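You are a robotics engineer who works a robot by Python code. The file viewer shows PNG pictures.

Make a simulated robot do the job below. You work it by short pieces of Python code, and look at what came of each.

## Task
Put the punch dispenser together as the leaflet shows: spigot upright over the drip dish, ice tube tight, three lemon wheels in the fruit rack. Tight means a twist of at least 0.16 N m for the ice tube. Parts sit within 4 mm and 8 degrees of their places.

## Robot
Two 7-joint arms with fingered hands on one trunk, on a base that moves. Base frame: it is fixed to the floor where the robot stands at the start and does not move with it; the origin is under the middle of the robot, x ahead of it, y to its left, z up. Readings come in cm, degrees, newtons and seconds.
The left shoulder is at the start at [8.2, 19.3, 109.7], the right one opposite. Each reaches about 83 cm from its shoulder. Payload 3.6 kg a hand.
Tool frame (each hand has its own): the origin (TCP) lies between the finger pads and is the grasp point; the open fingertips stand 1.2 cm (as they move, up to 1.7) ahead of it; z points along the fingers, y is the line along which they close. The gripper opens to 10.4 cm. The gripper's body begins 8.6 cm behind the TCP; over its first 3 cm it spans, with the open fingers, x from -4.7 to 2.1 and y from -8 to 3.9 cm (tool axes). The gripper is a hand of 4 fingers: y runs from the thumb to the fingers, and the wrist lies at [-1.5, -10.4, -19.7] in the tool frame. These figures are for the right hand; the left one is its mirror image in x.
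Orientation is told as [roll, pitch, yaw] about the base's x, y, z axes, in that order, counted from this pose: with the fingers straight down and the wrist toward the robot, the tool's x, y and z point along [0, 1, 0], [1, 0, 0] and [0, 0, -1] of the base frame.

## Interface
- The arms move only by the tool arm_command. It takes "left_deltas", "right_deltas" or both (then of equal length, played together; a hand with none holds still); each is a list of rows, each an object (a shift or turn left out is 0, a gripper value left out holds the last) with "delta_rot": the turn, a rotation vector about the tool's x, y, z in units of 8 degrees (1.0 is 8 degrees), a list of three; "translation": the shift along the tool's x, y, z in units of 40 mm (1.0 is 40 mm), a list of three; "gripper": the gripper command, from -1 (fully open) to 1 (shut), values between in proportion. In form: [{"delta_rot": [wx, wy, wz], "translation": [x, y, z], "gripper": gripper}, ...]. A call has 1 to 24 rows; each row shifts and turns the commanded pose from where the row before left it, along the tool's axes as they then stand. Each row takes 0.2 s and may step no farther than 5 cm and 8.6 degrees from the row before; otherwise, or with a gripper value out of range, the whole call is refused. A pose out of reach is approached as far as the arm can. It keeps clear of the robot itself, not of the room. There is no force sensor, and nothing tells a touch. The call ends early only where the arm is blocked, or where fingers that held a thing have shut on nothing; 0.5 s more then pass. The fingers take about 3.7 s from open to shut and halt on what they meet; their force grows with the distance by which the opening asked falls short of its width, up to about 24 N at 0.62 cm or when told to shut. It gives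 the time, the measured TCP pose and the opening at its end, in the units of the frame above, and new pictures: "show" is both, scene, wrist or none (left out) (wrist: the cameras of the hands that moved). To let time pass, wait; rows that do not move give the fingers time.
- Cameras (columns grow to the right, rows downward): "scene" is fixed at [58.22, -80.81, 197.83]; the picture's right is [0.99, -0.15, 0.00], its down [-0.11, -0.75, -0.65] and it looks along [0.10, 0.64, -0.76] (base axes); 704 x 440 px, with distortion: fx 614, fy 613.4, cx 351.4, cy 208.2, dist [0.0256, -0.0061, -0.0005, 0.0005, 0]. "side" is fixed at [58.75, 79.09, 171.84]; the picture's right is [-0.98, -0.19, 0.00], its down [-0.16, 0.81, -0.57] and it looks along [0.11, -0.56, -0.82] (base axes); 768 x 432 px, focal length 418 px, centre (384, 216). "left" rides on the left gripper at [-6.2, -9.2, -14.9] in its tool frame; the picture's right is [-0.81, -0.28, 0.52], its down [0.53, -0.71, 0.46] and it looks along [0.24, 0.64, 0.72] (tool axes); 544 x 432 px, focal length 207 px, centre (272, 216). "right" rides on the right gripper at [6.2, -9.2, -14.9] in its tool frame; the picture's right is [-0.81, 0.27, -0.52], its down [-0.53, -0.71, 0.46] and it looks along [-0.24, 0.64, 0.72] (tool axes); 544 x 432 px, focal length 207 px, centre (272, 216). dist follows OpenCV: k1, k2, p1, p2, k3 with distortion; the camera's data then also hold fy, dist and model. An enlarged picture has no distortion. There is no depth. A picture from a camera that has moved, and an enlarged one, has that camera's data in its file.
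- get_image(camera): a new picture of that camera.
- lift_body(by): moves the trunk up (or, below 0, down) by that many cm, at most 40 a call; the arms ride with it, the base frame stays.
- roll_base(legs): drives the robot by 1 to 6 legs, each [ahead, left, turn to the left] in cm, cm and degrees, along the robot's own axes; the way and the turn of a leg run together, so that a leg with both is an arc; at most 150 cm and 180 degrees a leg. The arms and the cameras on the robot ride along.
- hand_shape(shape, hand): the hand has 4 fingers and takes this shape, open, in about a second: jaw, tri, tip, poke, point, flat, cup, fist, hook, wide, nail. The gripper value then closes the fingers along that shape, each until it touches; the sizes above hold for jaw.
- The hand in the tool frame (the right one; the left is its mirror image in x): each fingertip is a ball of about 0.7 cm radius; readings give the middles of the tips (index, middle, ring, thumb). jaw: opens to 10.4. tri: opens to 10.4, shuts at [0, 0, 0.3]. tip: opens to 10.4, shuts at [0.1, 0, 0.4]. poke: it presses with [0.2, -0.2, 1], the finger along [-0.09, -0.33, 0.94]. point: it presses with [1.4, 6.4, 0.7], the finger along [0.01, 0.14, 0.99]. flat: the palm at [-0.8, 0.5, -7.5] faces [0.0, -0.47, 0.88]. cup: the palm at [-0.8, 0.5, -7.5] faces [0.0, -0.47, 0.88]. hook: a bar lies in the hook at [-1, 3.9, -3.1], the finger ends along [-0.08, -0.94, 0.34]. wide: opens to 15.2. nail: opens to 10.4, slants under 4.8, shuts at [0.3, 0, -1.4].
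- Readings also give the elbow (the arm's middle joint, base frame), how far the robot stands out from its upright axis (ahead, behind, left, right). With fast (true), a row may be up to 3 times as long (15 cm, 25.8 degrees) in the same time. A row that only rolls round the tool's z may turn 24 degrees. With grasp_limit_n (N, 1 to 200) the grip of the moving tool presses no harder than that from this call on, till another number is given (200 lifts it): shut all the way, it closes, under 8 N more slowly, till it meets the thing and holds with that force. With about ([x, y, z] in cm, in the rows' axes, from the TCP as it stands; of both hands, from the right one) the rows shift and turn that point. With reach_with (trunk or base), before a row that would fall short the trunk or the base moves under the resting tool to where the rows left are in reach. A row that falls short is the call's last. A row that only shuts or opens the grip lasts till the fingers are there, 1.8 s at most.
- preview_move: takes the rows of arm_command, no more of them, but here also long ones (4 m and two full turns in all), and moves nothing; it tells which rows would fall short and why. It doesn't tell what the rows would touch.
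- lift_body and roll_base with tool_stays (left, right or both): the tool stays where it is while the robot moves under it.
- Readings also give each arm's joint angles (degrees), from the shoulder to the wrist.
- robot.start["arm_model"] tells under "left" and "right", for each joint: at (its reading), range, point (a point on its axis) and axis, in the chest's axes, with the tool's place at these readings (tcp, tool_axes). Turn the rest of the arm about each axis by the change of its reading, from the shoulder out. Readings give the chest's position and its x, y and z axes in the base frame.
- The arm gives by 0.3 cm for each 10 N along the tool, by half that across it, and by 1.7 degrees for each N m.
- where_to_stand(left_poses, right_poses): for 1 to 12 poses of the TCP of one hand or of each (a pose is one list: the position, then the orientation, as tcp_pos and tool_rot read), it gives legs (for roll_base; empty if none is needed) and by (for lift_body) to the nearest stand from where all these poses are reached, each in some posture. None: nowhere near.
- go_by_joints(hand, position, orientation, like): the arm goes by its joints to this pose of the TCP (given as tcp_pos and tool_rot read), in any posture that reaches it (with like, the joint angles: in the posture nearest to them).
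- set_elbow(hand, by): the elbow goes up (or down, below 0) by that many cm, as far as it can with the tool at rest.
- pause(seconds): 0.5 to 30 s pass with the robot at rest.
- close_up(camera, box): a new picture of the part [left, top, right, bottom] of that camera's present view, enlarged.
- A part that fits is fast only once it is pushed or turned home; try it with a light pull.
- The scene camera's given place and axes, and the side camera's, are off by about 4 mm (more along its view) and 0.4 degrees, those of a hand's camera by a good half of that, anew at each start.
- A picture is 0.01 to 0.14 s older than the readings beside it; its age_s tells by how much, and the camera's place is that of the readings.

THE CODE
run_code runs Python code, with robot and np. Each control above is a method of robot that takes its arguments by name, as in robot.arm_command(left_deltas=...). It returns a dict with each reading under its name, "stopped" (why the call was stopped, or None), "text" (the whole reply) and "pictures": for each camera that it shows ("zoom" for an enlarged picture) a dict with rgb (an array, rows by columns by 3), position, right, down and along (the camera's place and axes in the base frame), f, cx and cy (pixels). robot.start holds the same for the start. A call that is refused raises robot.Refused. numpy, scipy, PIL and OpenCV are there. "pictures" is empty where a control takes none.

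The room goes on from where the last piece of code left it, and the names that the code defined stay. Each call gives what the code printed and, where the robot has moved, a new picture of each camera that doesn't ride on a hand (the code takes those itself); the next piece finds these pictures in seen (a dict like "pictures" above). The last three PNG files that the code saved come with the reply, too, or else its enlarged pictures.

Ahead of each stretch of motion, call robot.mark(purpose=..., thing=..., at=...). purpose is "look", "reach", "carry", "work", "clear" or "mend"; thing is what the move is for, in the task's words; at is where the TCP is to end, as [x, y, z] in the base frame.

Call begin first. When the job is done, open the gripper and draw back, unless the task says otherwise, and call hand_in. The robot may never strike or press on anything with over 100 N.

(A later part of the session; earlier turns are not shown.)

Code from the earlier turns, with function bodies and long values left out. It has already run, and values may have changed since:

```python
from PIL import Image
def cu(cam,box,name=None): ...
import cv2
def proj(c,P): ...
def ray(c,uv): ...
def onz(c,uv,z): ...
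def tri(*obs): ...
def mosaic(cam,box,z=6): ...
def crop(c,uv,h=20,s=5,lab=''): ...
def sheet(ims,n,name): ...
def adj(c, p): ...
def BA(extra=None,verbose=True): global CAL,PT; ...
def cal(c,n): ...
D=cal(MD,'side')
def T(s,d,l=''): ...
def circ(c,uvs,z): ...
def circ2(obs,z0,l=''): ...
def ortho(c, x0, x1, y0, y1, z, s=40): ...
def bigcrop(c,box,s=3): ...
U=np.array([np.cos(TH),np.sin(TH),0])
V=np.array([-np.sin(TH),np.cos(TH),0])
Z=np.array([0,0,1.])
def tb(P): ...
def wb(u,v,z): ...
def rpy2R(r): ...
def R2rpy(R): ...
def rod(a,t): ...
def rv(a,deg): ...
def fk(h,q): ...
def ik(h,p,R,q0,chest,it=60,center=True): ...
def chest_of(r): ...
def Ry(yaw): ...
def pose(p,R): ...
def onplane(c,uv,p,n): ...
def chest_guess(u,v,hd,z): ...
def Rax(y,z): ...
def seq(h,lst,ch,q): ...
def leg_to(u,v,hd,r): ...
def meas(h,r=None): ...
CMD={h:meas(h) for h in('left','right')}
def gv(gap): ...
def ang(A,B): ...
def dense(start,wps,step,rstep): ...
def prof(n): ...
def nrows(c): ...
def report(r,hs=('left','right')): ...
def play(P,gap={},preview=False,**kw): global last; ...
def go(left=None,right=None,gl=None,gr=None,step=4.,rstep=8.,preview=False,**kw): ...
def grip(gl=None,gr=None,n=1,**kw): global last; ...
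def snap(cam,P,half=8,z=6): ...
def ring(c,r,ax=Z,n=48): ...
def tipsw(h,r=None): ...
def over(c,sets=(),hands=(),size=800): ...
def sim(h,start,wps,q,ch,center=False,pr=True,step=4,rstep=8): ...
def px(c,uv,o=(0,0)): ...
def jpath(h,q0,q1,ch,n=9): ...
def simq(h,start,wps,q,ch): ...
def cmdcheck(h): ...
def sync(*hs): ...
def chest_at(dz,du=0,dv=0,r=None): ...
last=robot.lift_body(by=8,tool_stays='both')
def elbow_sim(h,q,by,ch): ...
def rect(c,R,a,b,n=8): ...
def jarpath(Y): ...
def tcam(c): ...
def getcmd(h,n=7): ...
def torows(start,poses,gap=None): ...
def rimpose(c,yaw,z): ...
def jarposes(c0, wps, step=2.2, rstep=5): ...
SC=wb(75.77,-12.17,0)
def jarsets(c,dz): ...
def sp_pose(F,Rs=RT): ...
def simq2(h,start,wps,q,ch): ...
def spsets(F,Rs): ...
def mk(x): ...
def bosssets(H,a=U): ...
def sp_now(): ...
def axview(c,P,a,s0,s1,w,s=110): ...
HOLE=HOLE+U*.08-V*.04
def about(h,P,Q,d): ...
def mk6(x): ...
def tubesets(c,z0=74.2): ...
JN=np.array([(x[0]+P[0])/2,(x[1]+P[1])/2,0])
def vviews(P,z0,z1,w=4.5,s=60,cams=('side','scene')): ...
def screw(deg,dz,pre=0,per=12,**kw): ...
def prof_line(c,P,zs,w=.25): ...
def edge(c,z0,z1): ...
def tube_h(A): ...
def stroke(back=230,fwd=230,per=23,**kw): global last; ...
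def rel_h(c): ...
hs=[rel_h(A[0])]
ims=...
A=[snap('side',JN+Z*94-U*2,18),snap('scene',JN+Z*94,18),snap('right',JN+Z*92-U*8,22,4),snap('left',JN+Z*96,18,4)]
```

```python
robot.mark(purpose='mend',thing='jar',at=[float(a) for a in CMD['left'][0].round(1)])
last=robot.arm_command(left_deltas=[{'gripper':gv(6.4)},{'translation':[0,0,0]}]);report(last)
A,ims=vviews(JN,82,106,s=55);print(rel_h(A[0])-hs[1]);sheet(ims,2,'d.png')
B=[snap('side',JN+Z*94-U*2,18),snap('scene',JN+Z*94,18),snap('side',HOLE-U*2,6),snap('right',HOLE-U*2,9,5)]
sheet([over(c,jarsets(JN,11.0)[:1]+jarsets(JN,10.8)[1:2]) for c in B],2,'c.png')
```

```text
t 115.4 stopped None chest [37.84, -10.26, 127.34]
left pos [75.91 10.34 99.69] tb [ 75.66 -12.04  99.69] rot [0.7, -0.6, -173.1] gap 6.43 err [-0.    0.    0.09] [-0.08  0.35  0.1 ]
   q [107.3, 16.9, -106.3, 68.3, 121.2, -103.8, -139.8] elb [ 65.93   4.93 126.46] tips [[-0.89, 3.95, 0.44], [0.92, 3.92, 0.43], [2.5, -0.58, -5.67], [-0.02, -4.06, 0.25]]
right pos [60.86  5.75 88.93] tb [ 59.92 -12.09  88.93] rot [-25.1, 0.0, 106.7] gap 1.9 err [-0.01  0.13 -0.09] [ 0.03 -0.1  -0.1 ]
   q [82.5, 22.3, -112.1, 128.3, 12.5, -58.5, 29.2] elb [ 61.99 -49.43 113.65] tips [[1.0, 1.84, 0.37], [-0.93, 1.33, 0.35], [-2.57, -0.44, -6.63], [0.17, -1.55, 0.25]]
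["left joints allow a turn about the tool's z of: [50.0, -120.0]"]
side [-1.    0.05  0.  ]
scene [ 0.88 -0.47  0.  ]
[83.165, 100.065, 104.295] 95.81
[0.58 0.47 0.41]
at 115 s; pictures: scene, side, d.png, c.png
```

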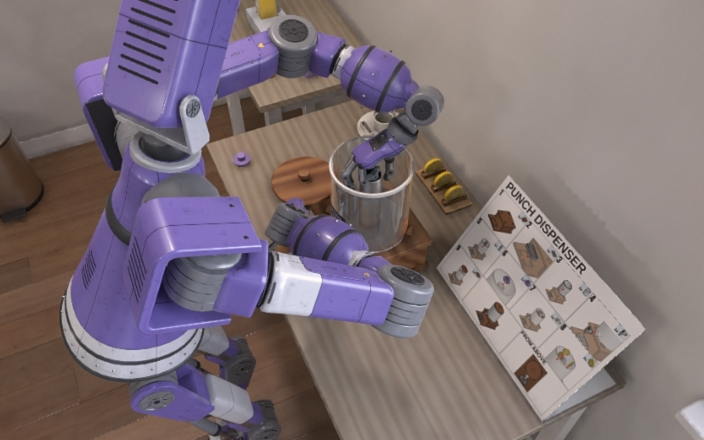

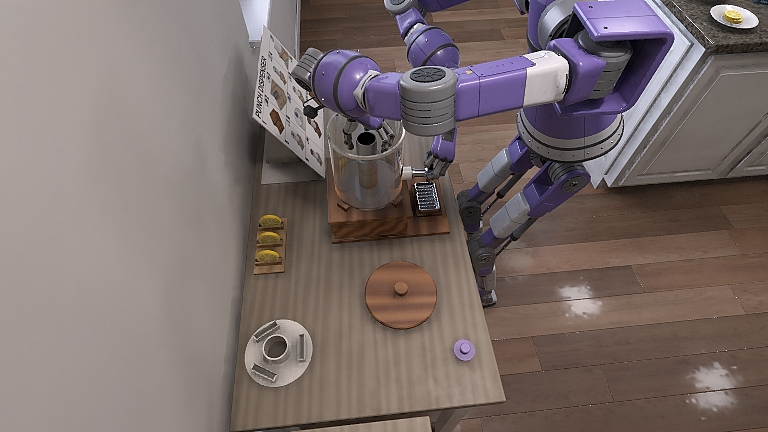

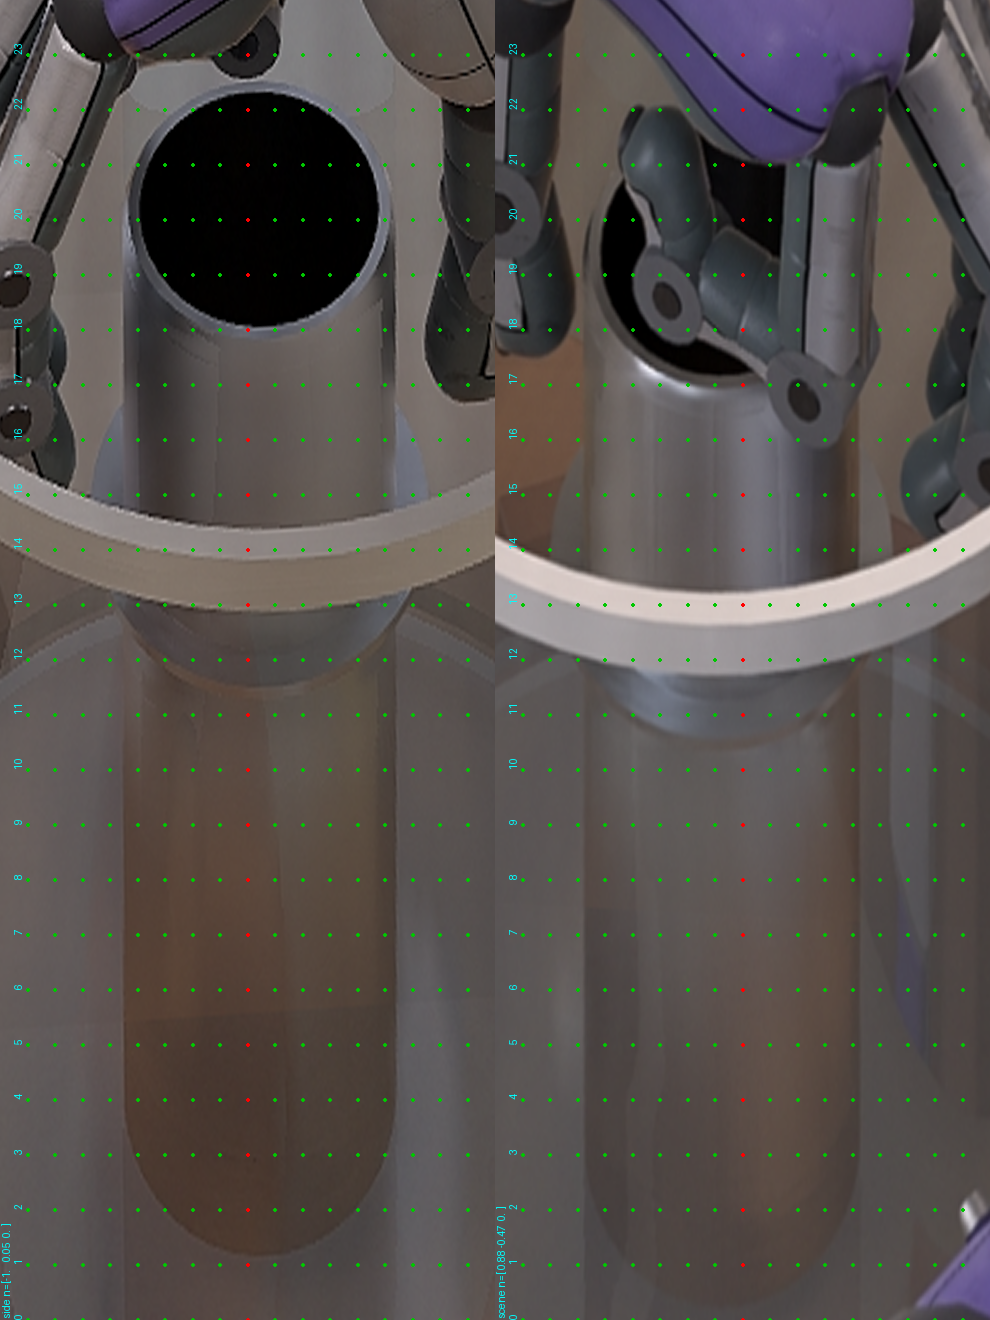

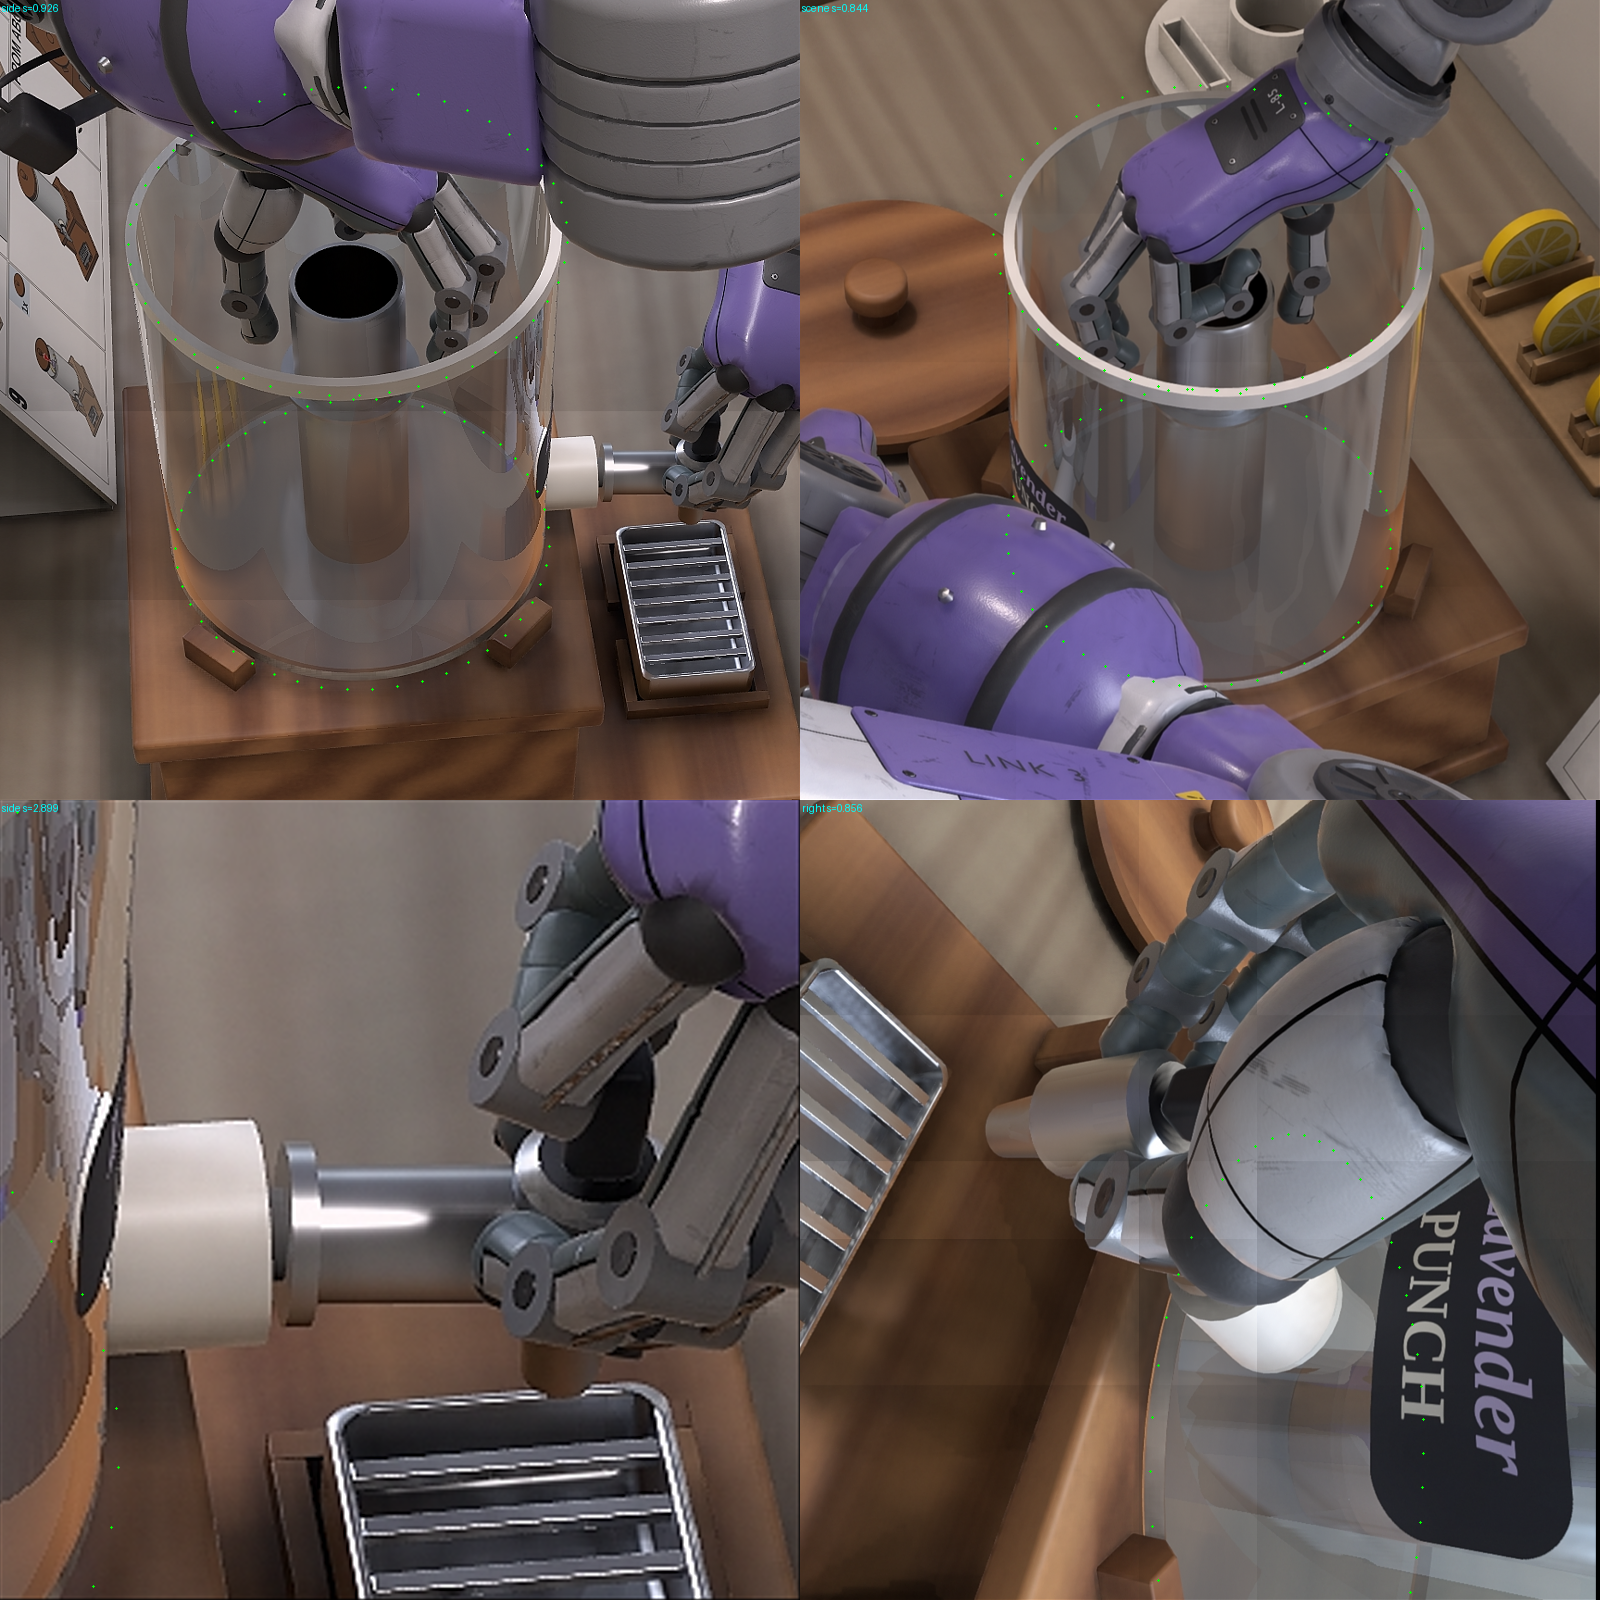

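```python
B=[snap('side',HOLE-U*3,7),snap('right',HOLE-U*3,9,6)]
F=HOLE-U*.03+V*.0
ims=[axview(B[0],HOLE,U,-8,3,4,90),axview(B[1],HOLE-U*4.48,Z,-5,6,4,90)]
sheet(ims,2,'c.png')
print(tb(B[1]['position']))
Sn=snap('side',SC+Z*82-U*5,22)
sheet([ortho(tcam(c),53,88,-10,2,85.06,40) for c in(D,Sn)],2,'d.png')
```

```text
side [ 0.   -0.76  0.65]
right [ 0.6 -0.8  0. ]
[ 48.18 -21.08  99.76]
at 115 s; pictures: c.png, d.png
```

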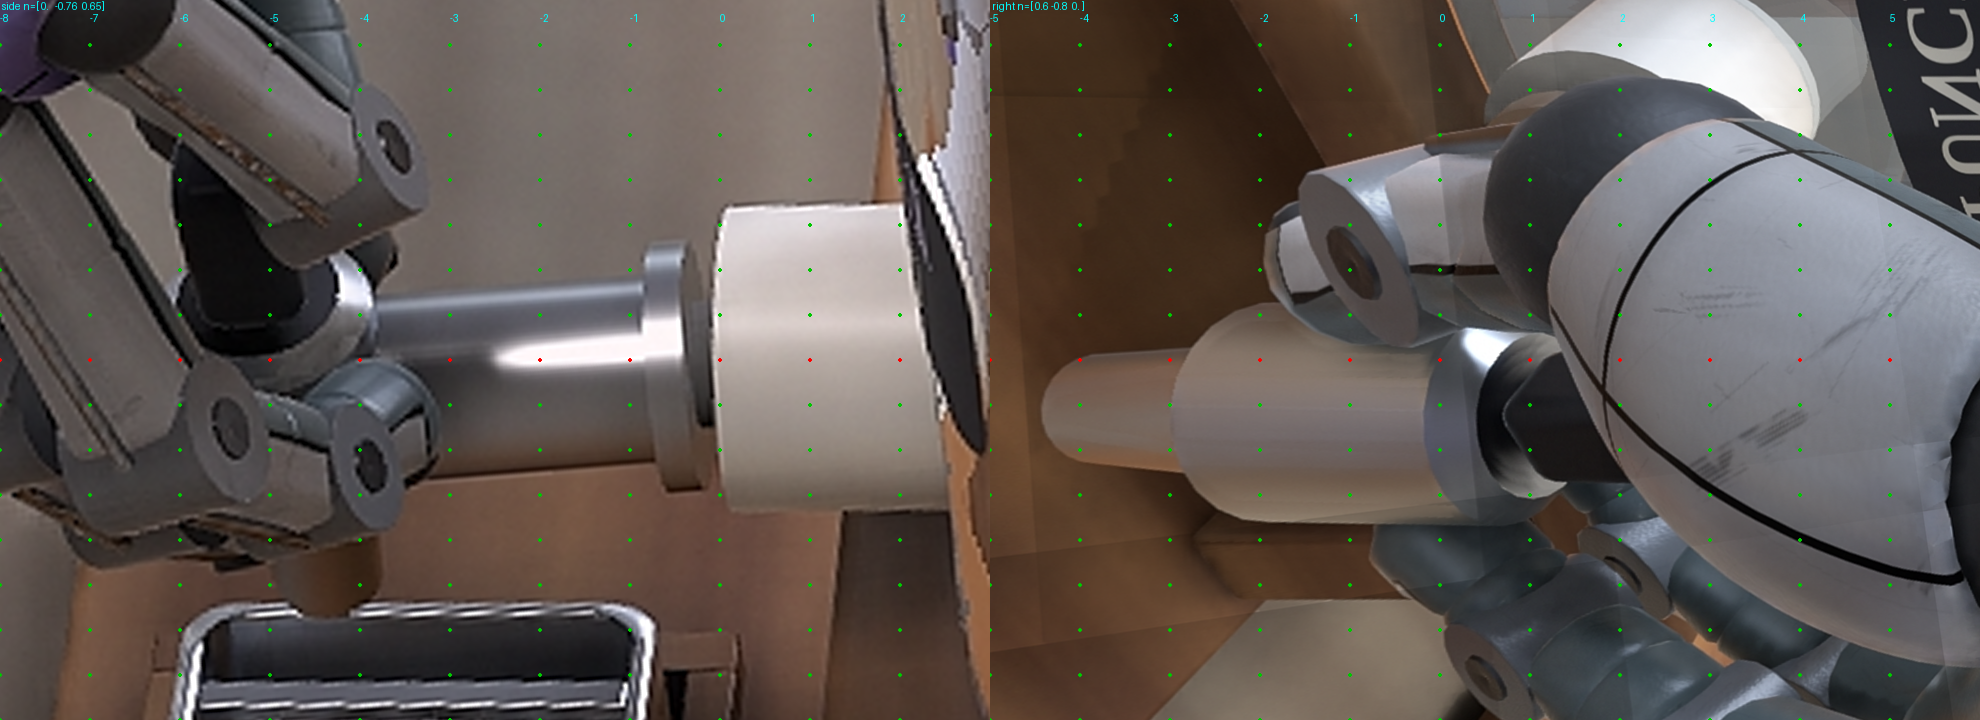

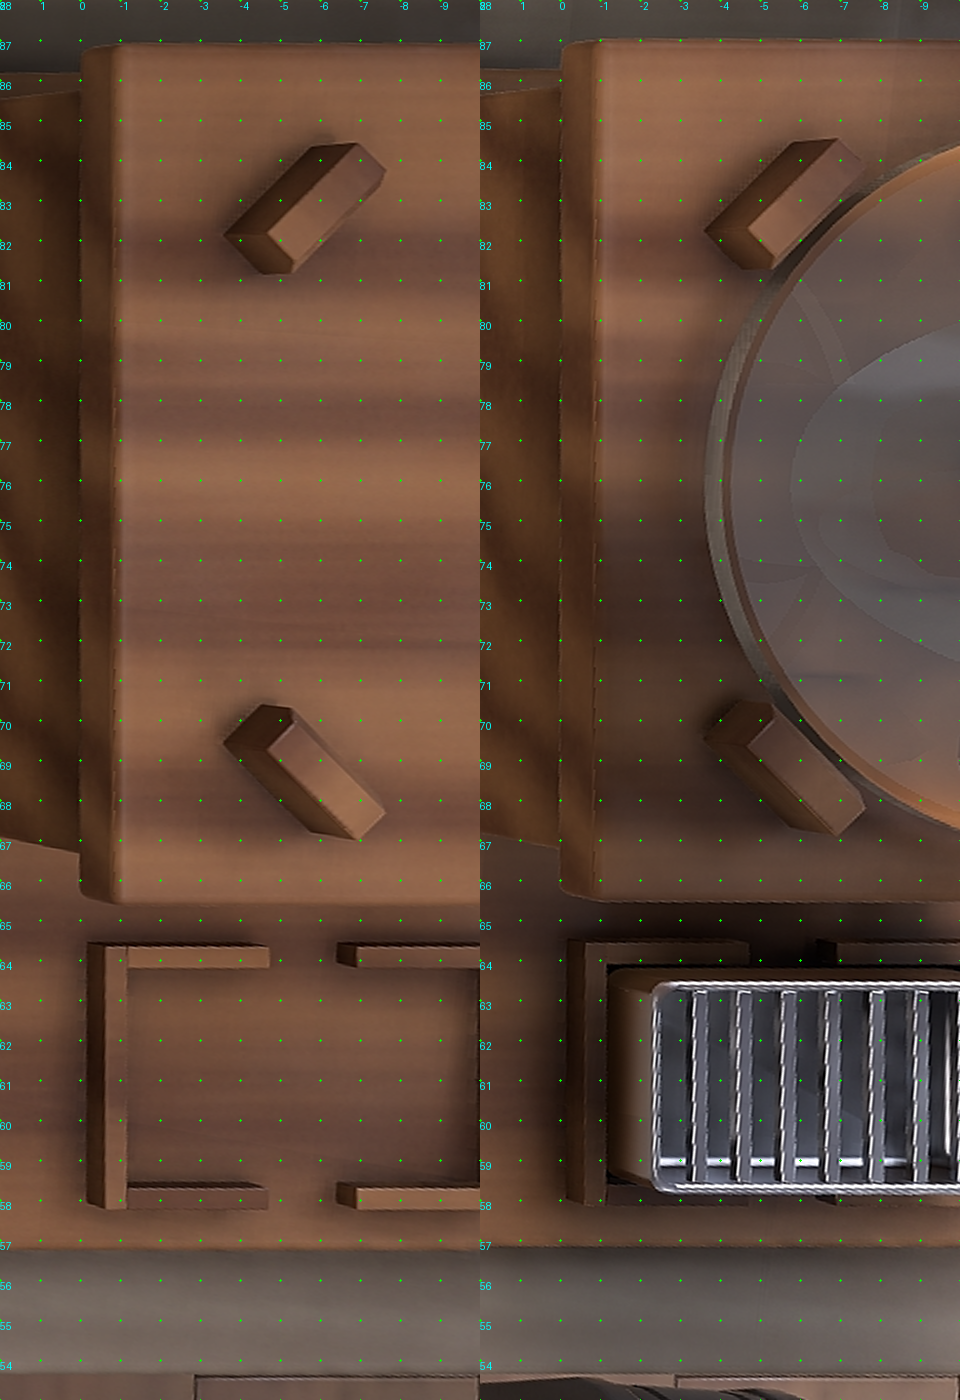

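```python
robot.mark(purpose='mend',thing='spigot',at=[float(a) for a in (CMD['right'][0]+U*.5).round(1)])
p,R=CMD['right'];d=-V*.2+Z*.1
play({'right':[(p+d+U*a,R) for a in(.1,.35,.6,.85,1.05)]},grasp_limit_n=18)
B=[snap('side',HOLE-U*3,7),snap('right',HOLE-U*3,9,6)]
sheet([axview(B[0],HOLE,U,-8,3,4,90),axview(B[1],HOLE-U*4.2,Z,-5,6,4,90)],2,'c.png')
A,ims=vviews(JN,82,106,s=40);sheet(ims,2,'d.png')
```

```text
t 116.8 stopped None chest [37.81, -10.28, 127.44]
right pos [61.5   5.75 89.18] tb [ 60.54 -12.27  89.18] rot [-24.7, -0.2, 107.3] gap 1.84 err [-0.44  0.01  0.06] [0.1  0.35 0.5 ]
   q [83.5, 23.0, -111.8, 127.6, 14.1, -56.4, 28.3] elb [ 61.81 -49.86 114.  ] tips [[1.0, 1.84, 0.37], [-0.83, 1.45, 0.32], [-2.47, -0.4, -6.45], [0.26, -1.34, 0.25]]
["right joints allow a turn about the tool's z of: [120.0, -50.0]"]
side [ 0.   -0.76  0.65]
right [ 0.63 -0.78  0.  ]
side [-1.    0.05  0.  ]
scene [ 0.88 -0.47  0.  ]
at 117 s; pictures: scene, side, c.png, d.png
```

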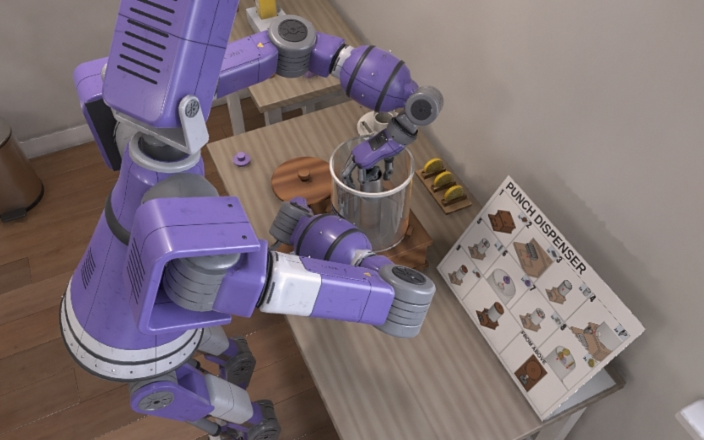

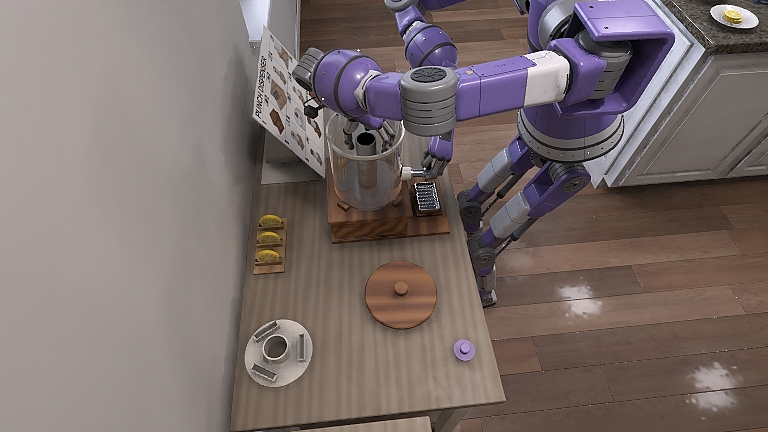

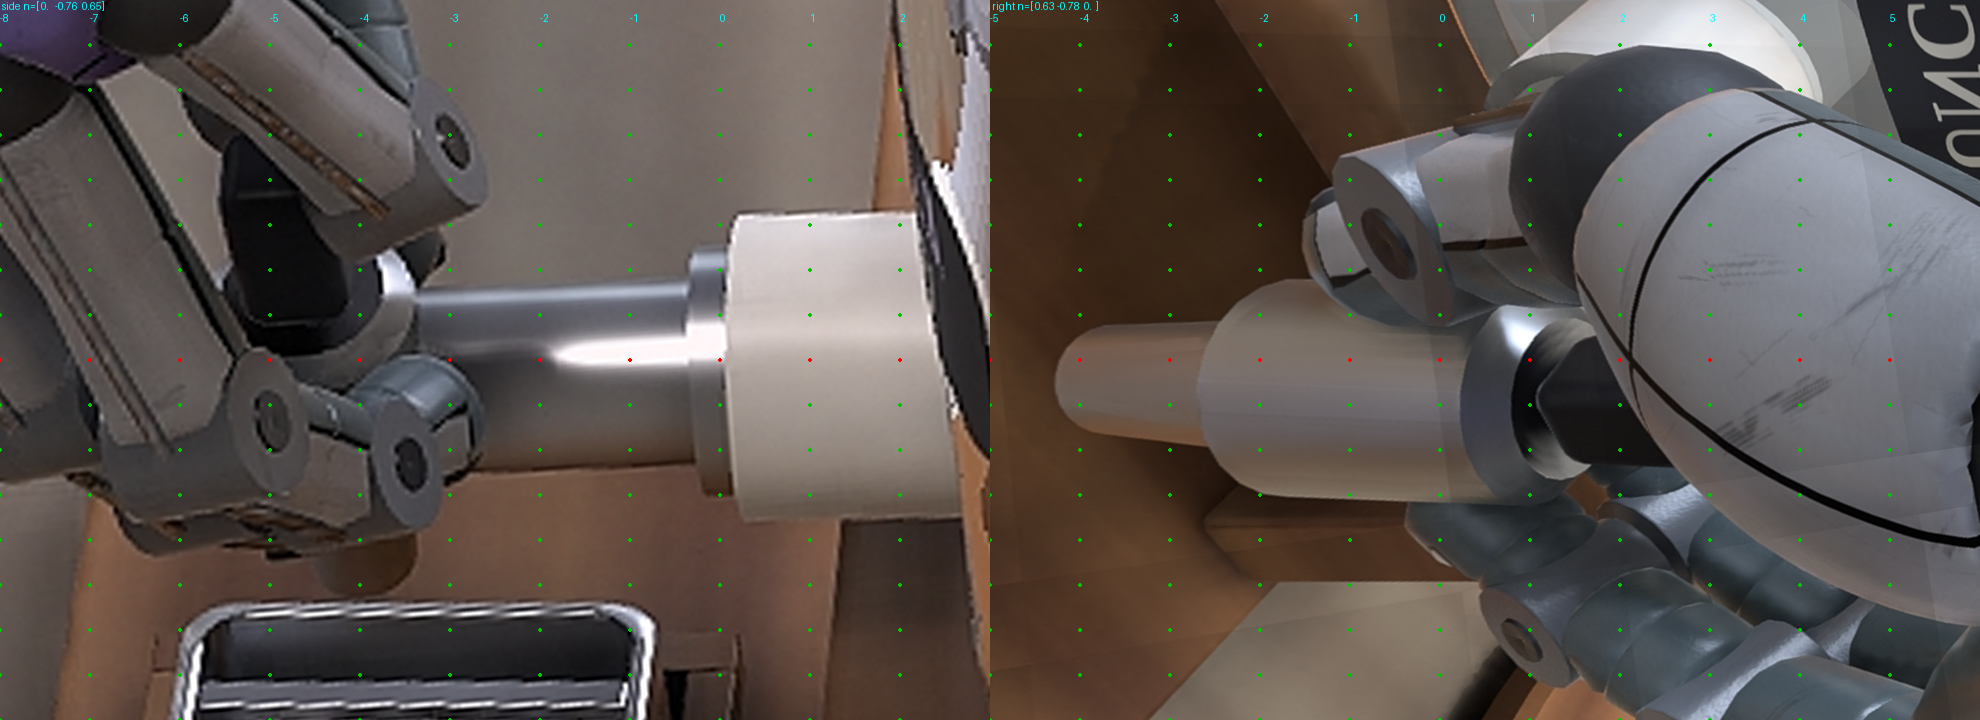

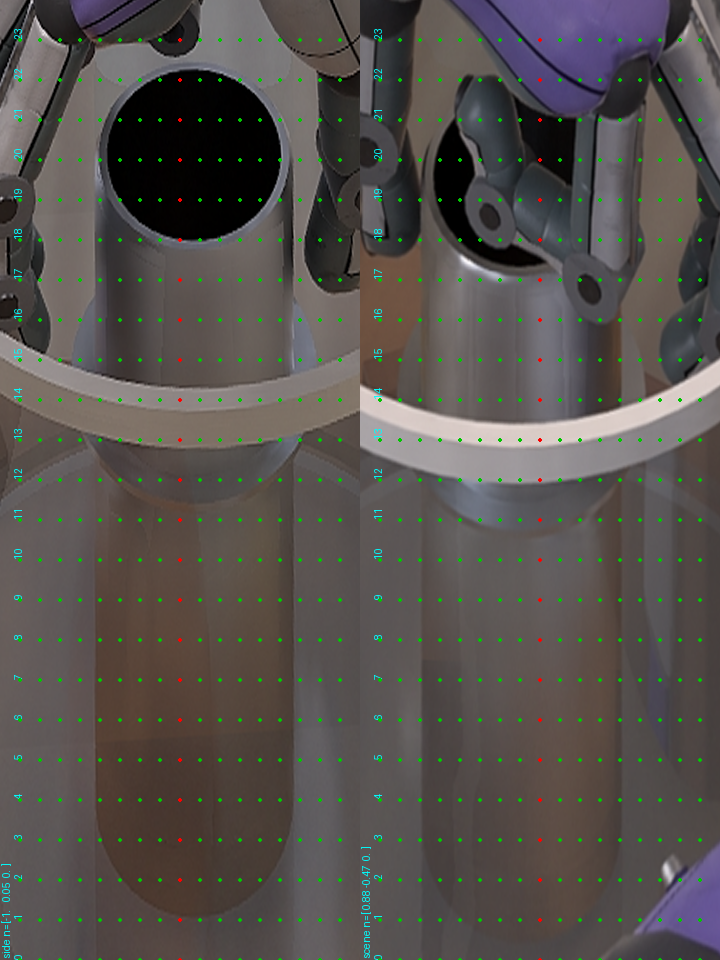

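```python
p,R=about('right',HOLE+V*.1,rv(U,3.3),-V*.05)
play({'right':[(p+U*a,R) for a in(0,.2,.35,.35,0,-.4,-.75)]})
B=[snap('side',HOLE-U*3,7),snap('right',HOLE-U*3,9,6)]
sheet([axview(B[0],HOLE,U,-8,3,4,90),axview(B[1],HOLE-U*4.4,Z,-5,6,4,90)],2,'c.png')
A,ims=vviews(JN,82,106,s=40);sheet(ims,2,'d.png')
```

```text
t 118.3 stopped None chest [37.93, -10.2, 127.4]
right pos [61.47  5.67 89.06] tb [ 60.49 -12.34  89.06] rot [-25.3, -3.3, 106.9] gap 1.8 err [ 0.22  0.24 -0.04] [ 0.09 -0.29  0.08]
   q [81.0, 25.5, -111.3, 128.5, 9.4, -54.5, 29.1] elb [ 60.67 -51.28 113.09] tips [[1.0, 1.84, 0.37], [-0.83, 1.45, 0.32], [-2.46, -0.41, -6.59], [-0.01, -1.32, 0.15]]
["right joints allow a turn about the tool's z of: [120.0, -60.0]"]
side [ 0.   -0.76  0.65]
right [ 0.65 -0.76  0.  ]
side [-1.    0.05  0.  ]
scene [ 0.88 -0.47  0.  ]
at 118 s; pictures: scene, side, c.png, d.png
```

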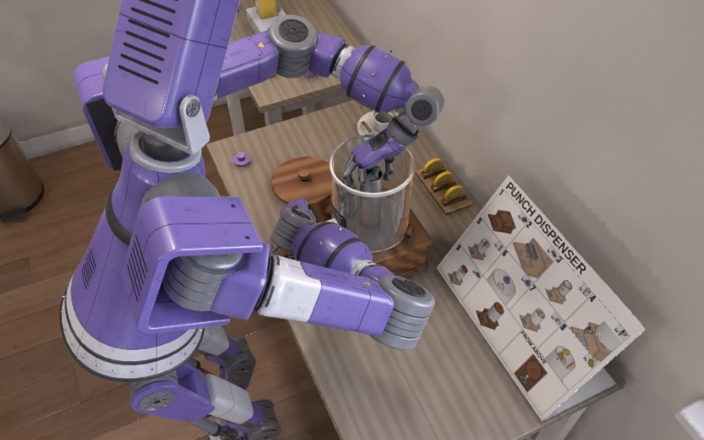

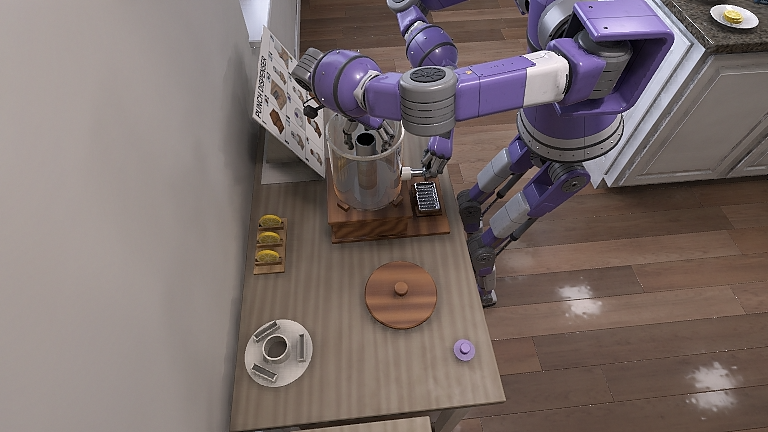

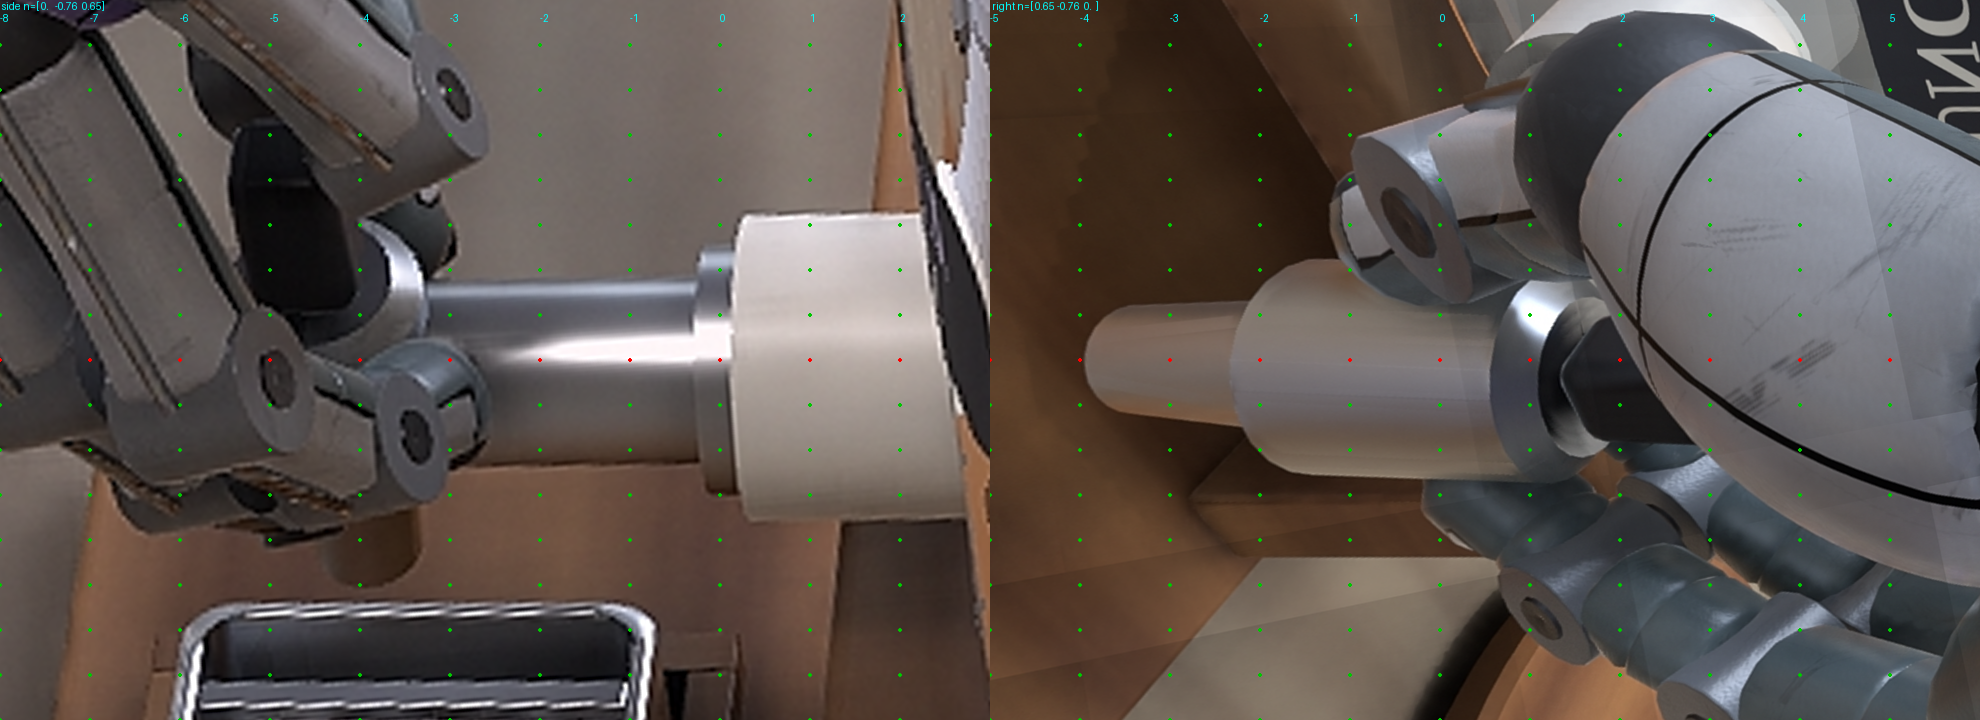

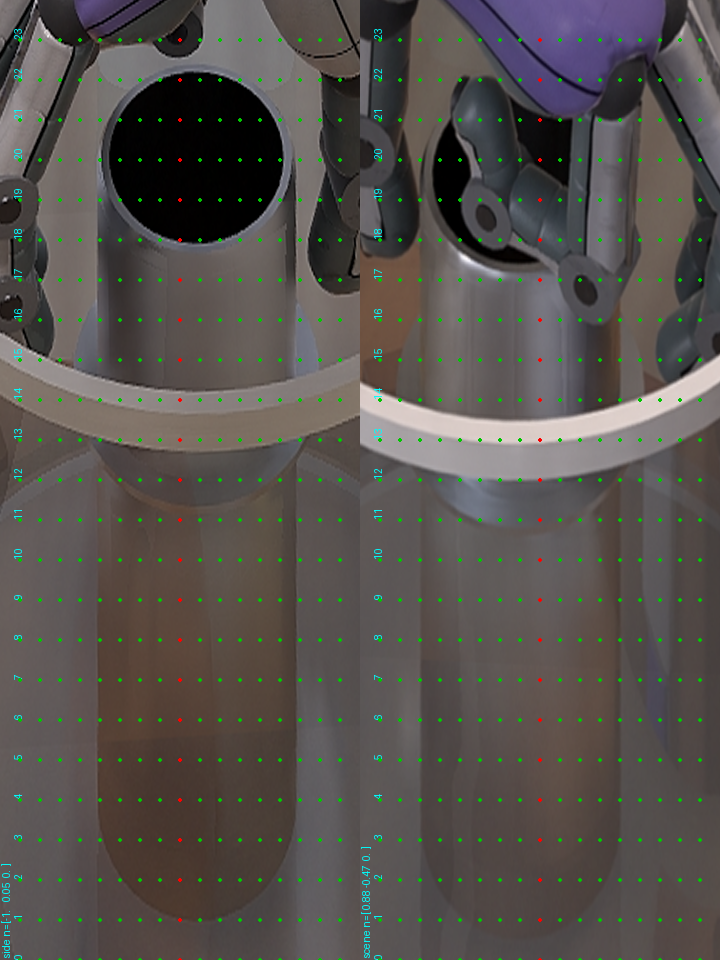

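```python
a=robot.get_image(camera='scene')['pictures']['scene'];b=robot.get_image(camera='side')['pictures']['side']
Image.fromarray(cv2.resize(a['rgb'],None,fx=2,fy=2,interpolation=cv2.INTER_CUBIC)).save('a.png');Image.fromarray(cv2.resize(b['rgb'],None,fx=2,fy=2,interpolation=cv2.INTER_CUBIC)).save('b.png')
```

```text
at 118 s; pictures: a.png, b.png
```

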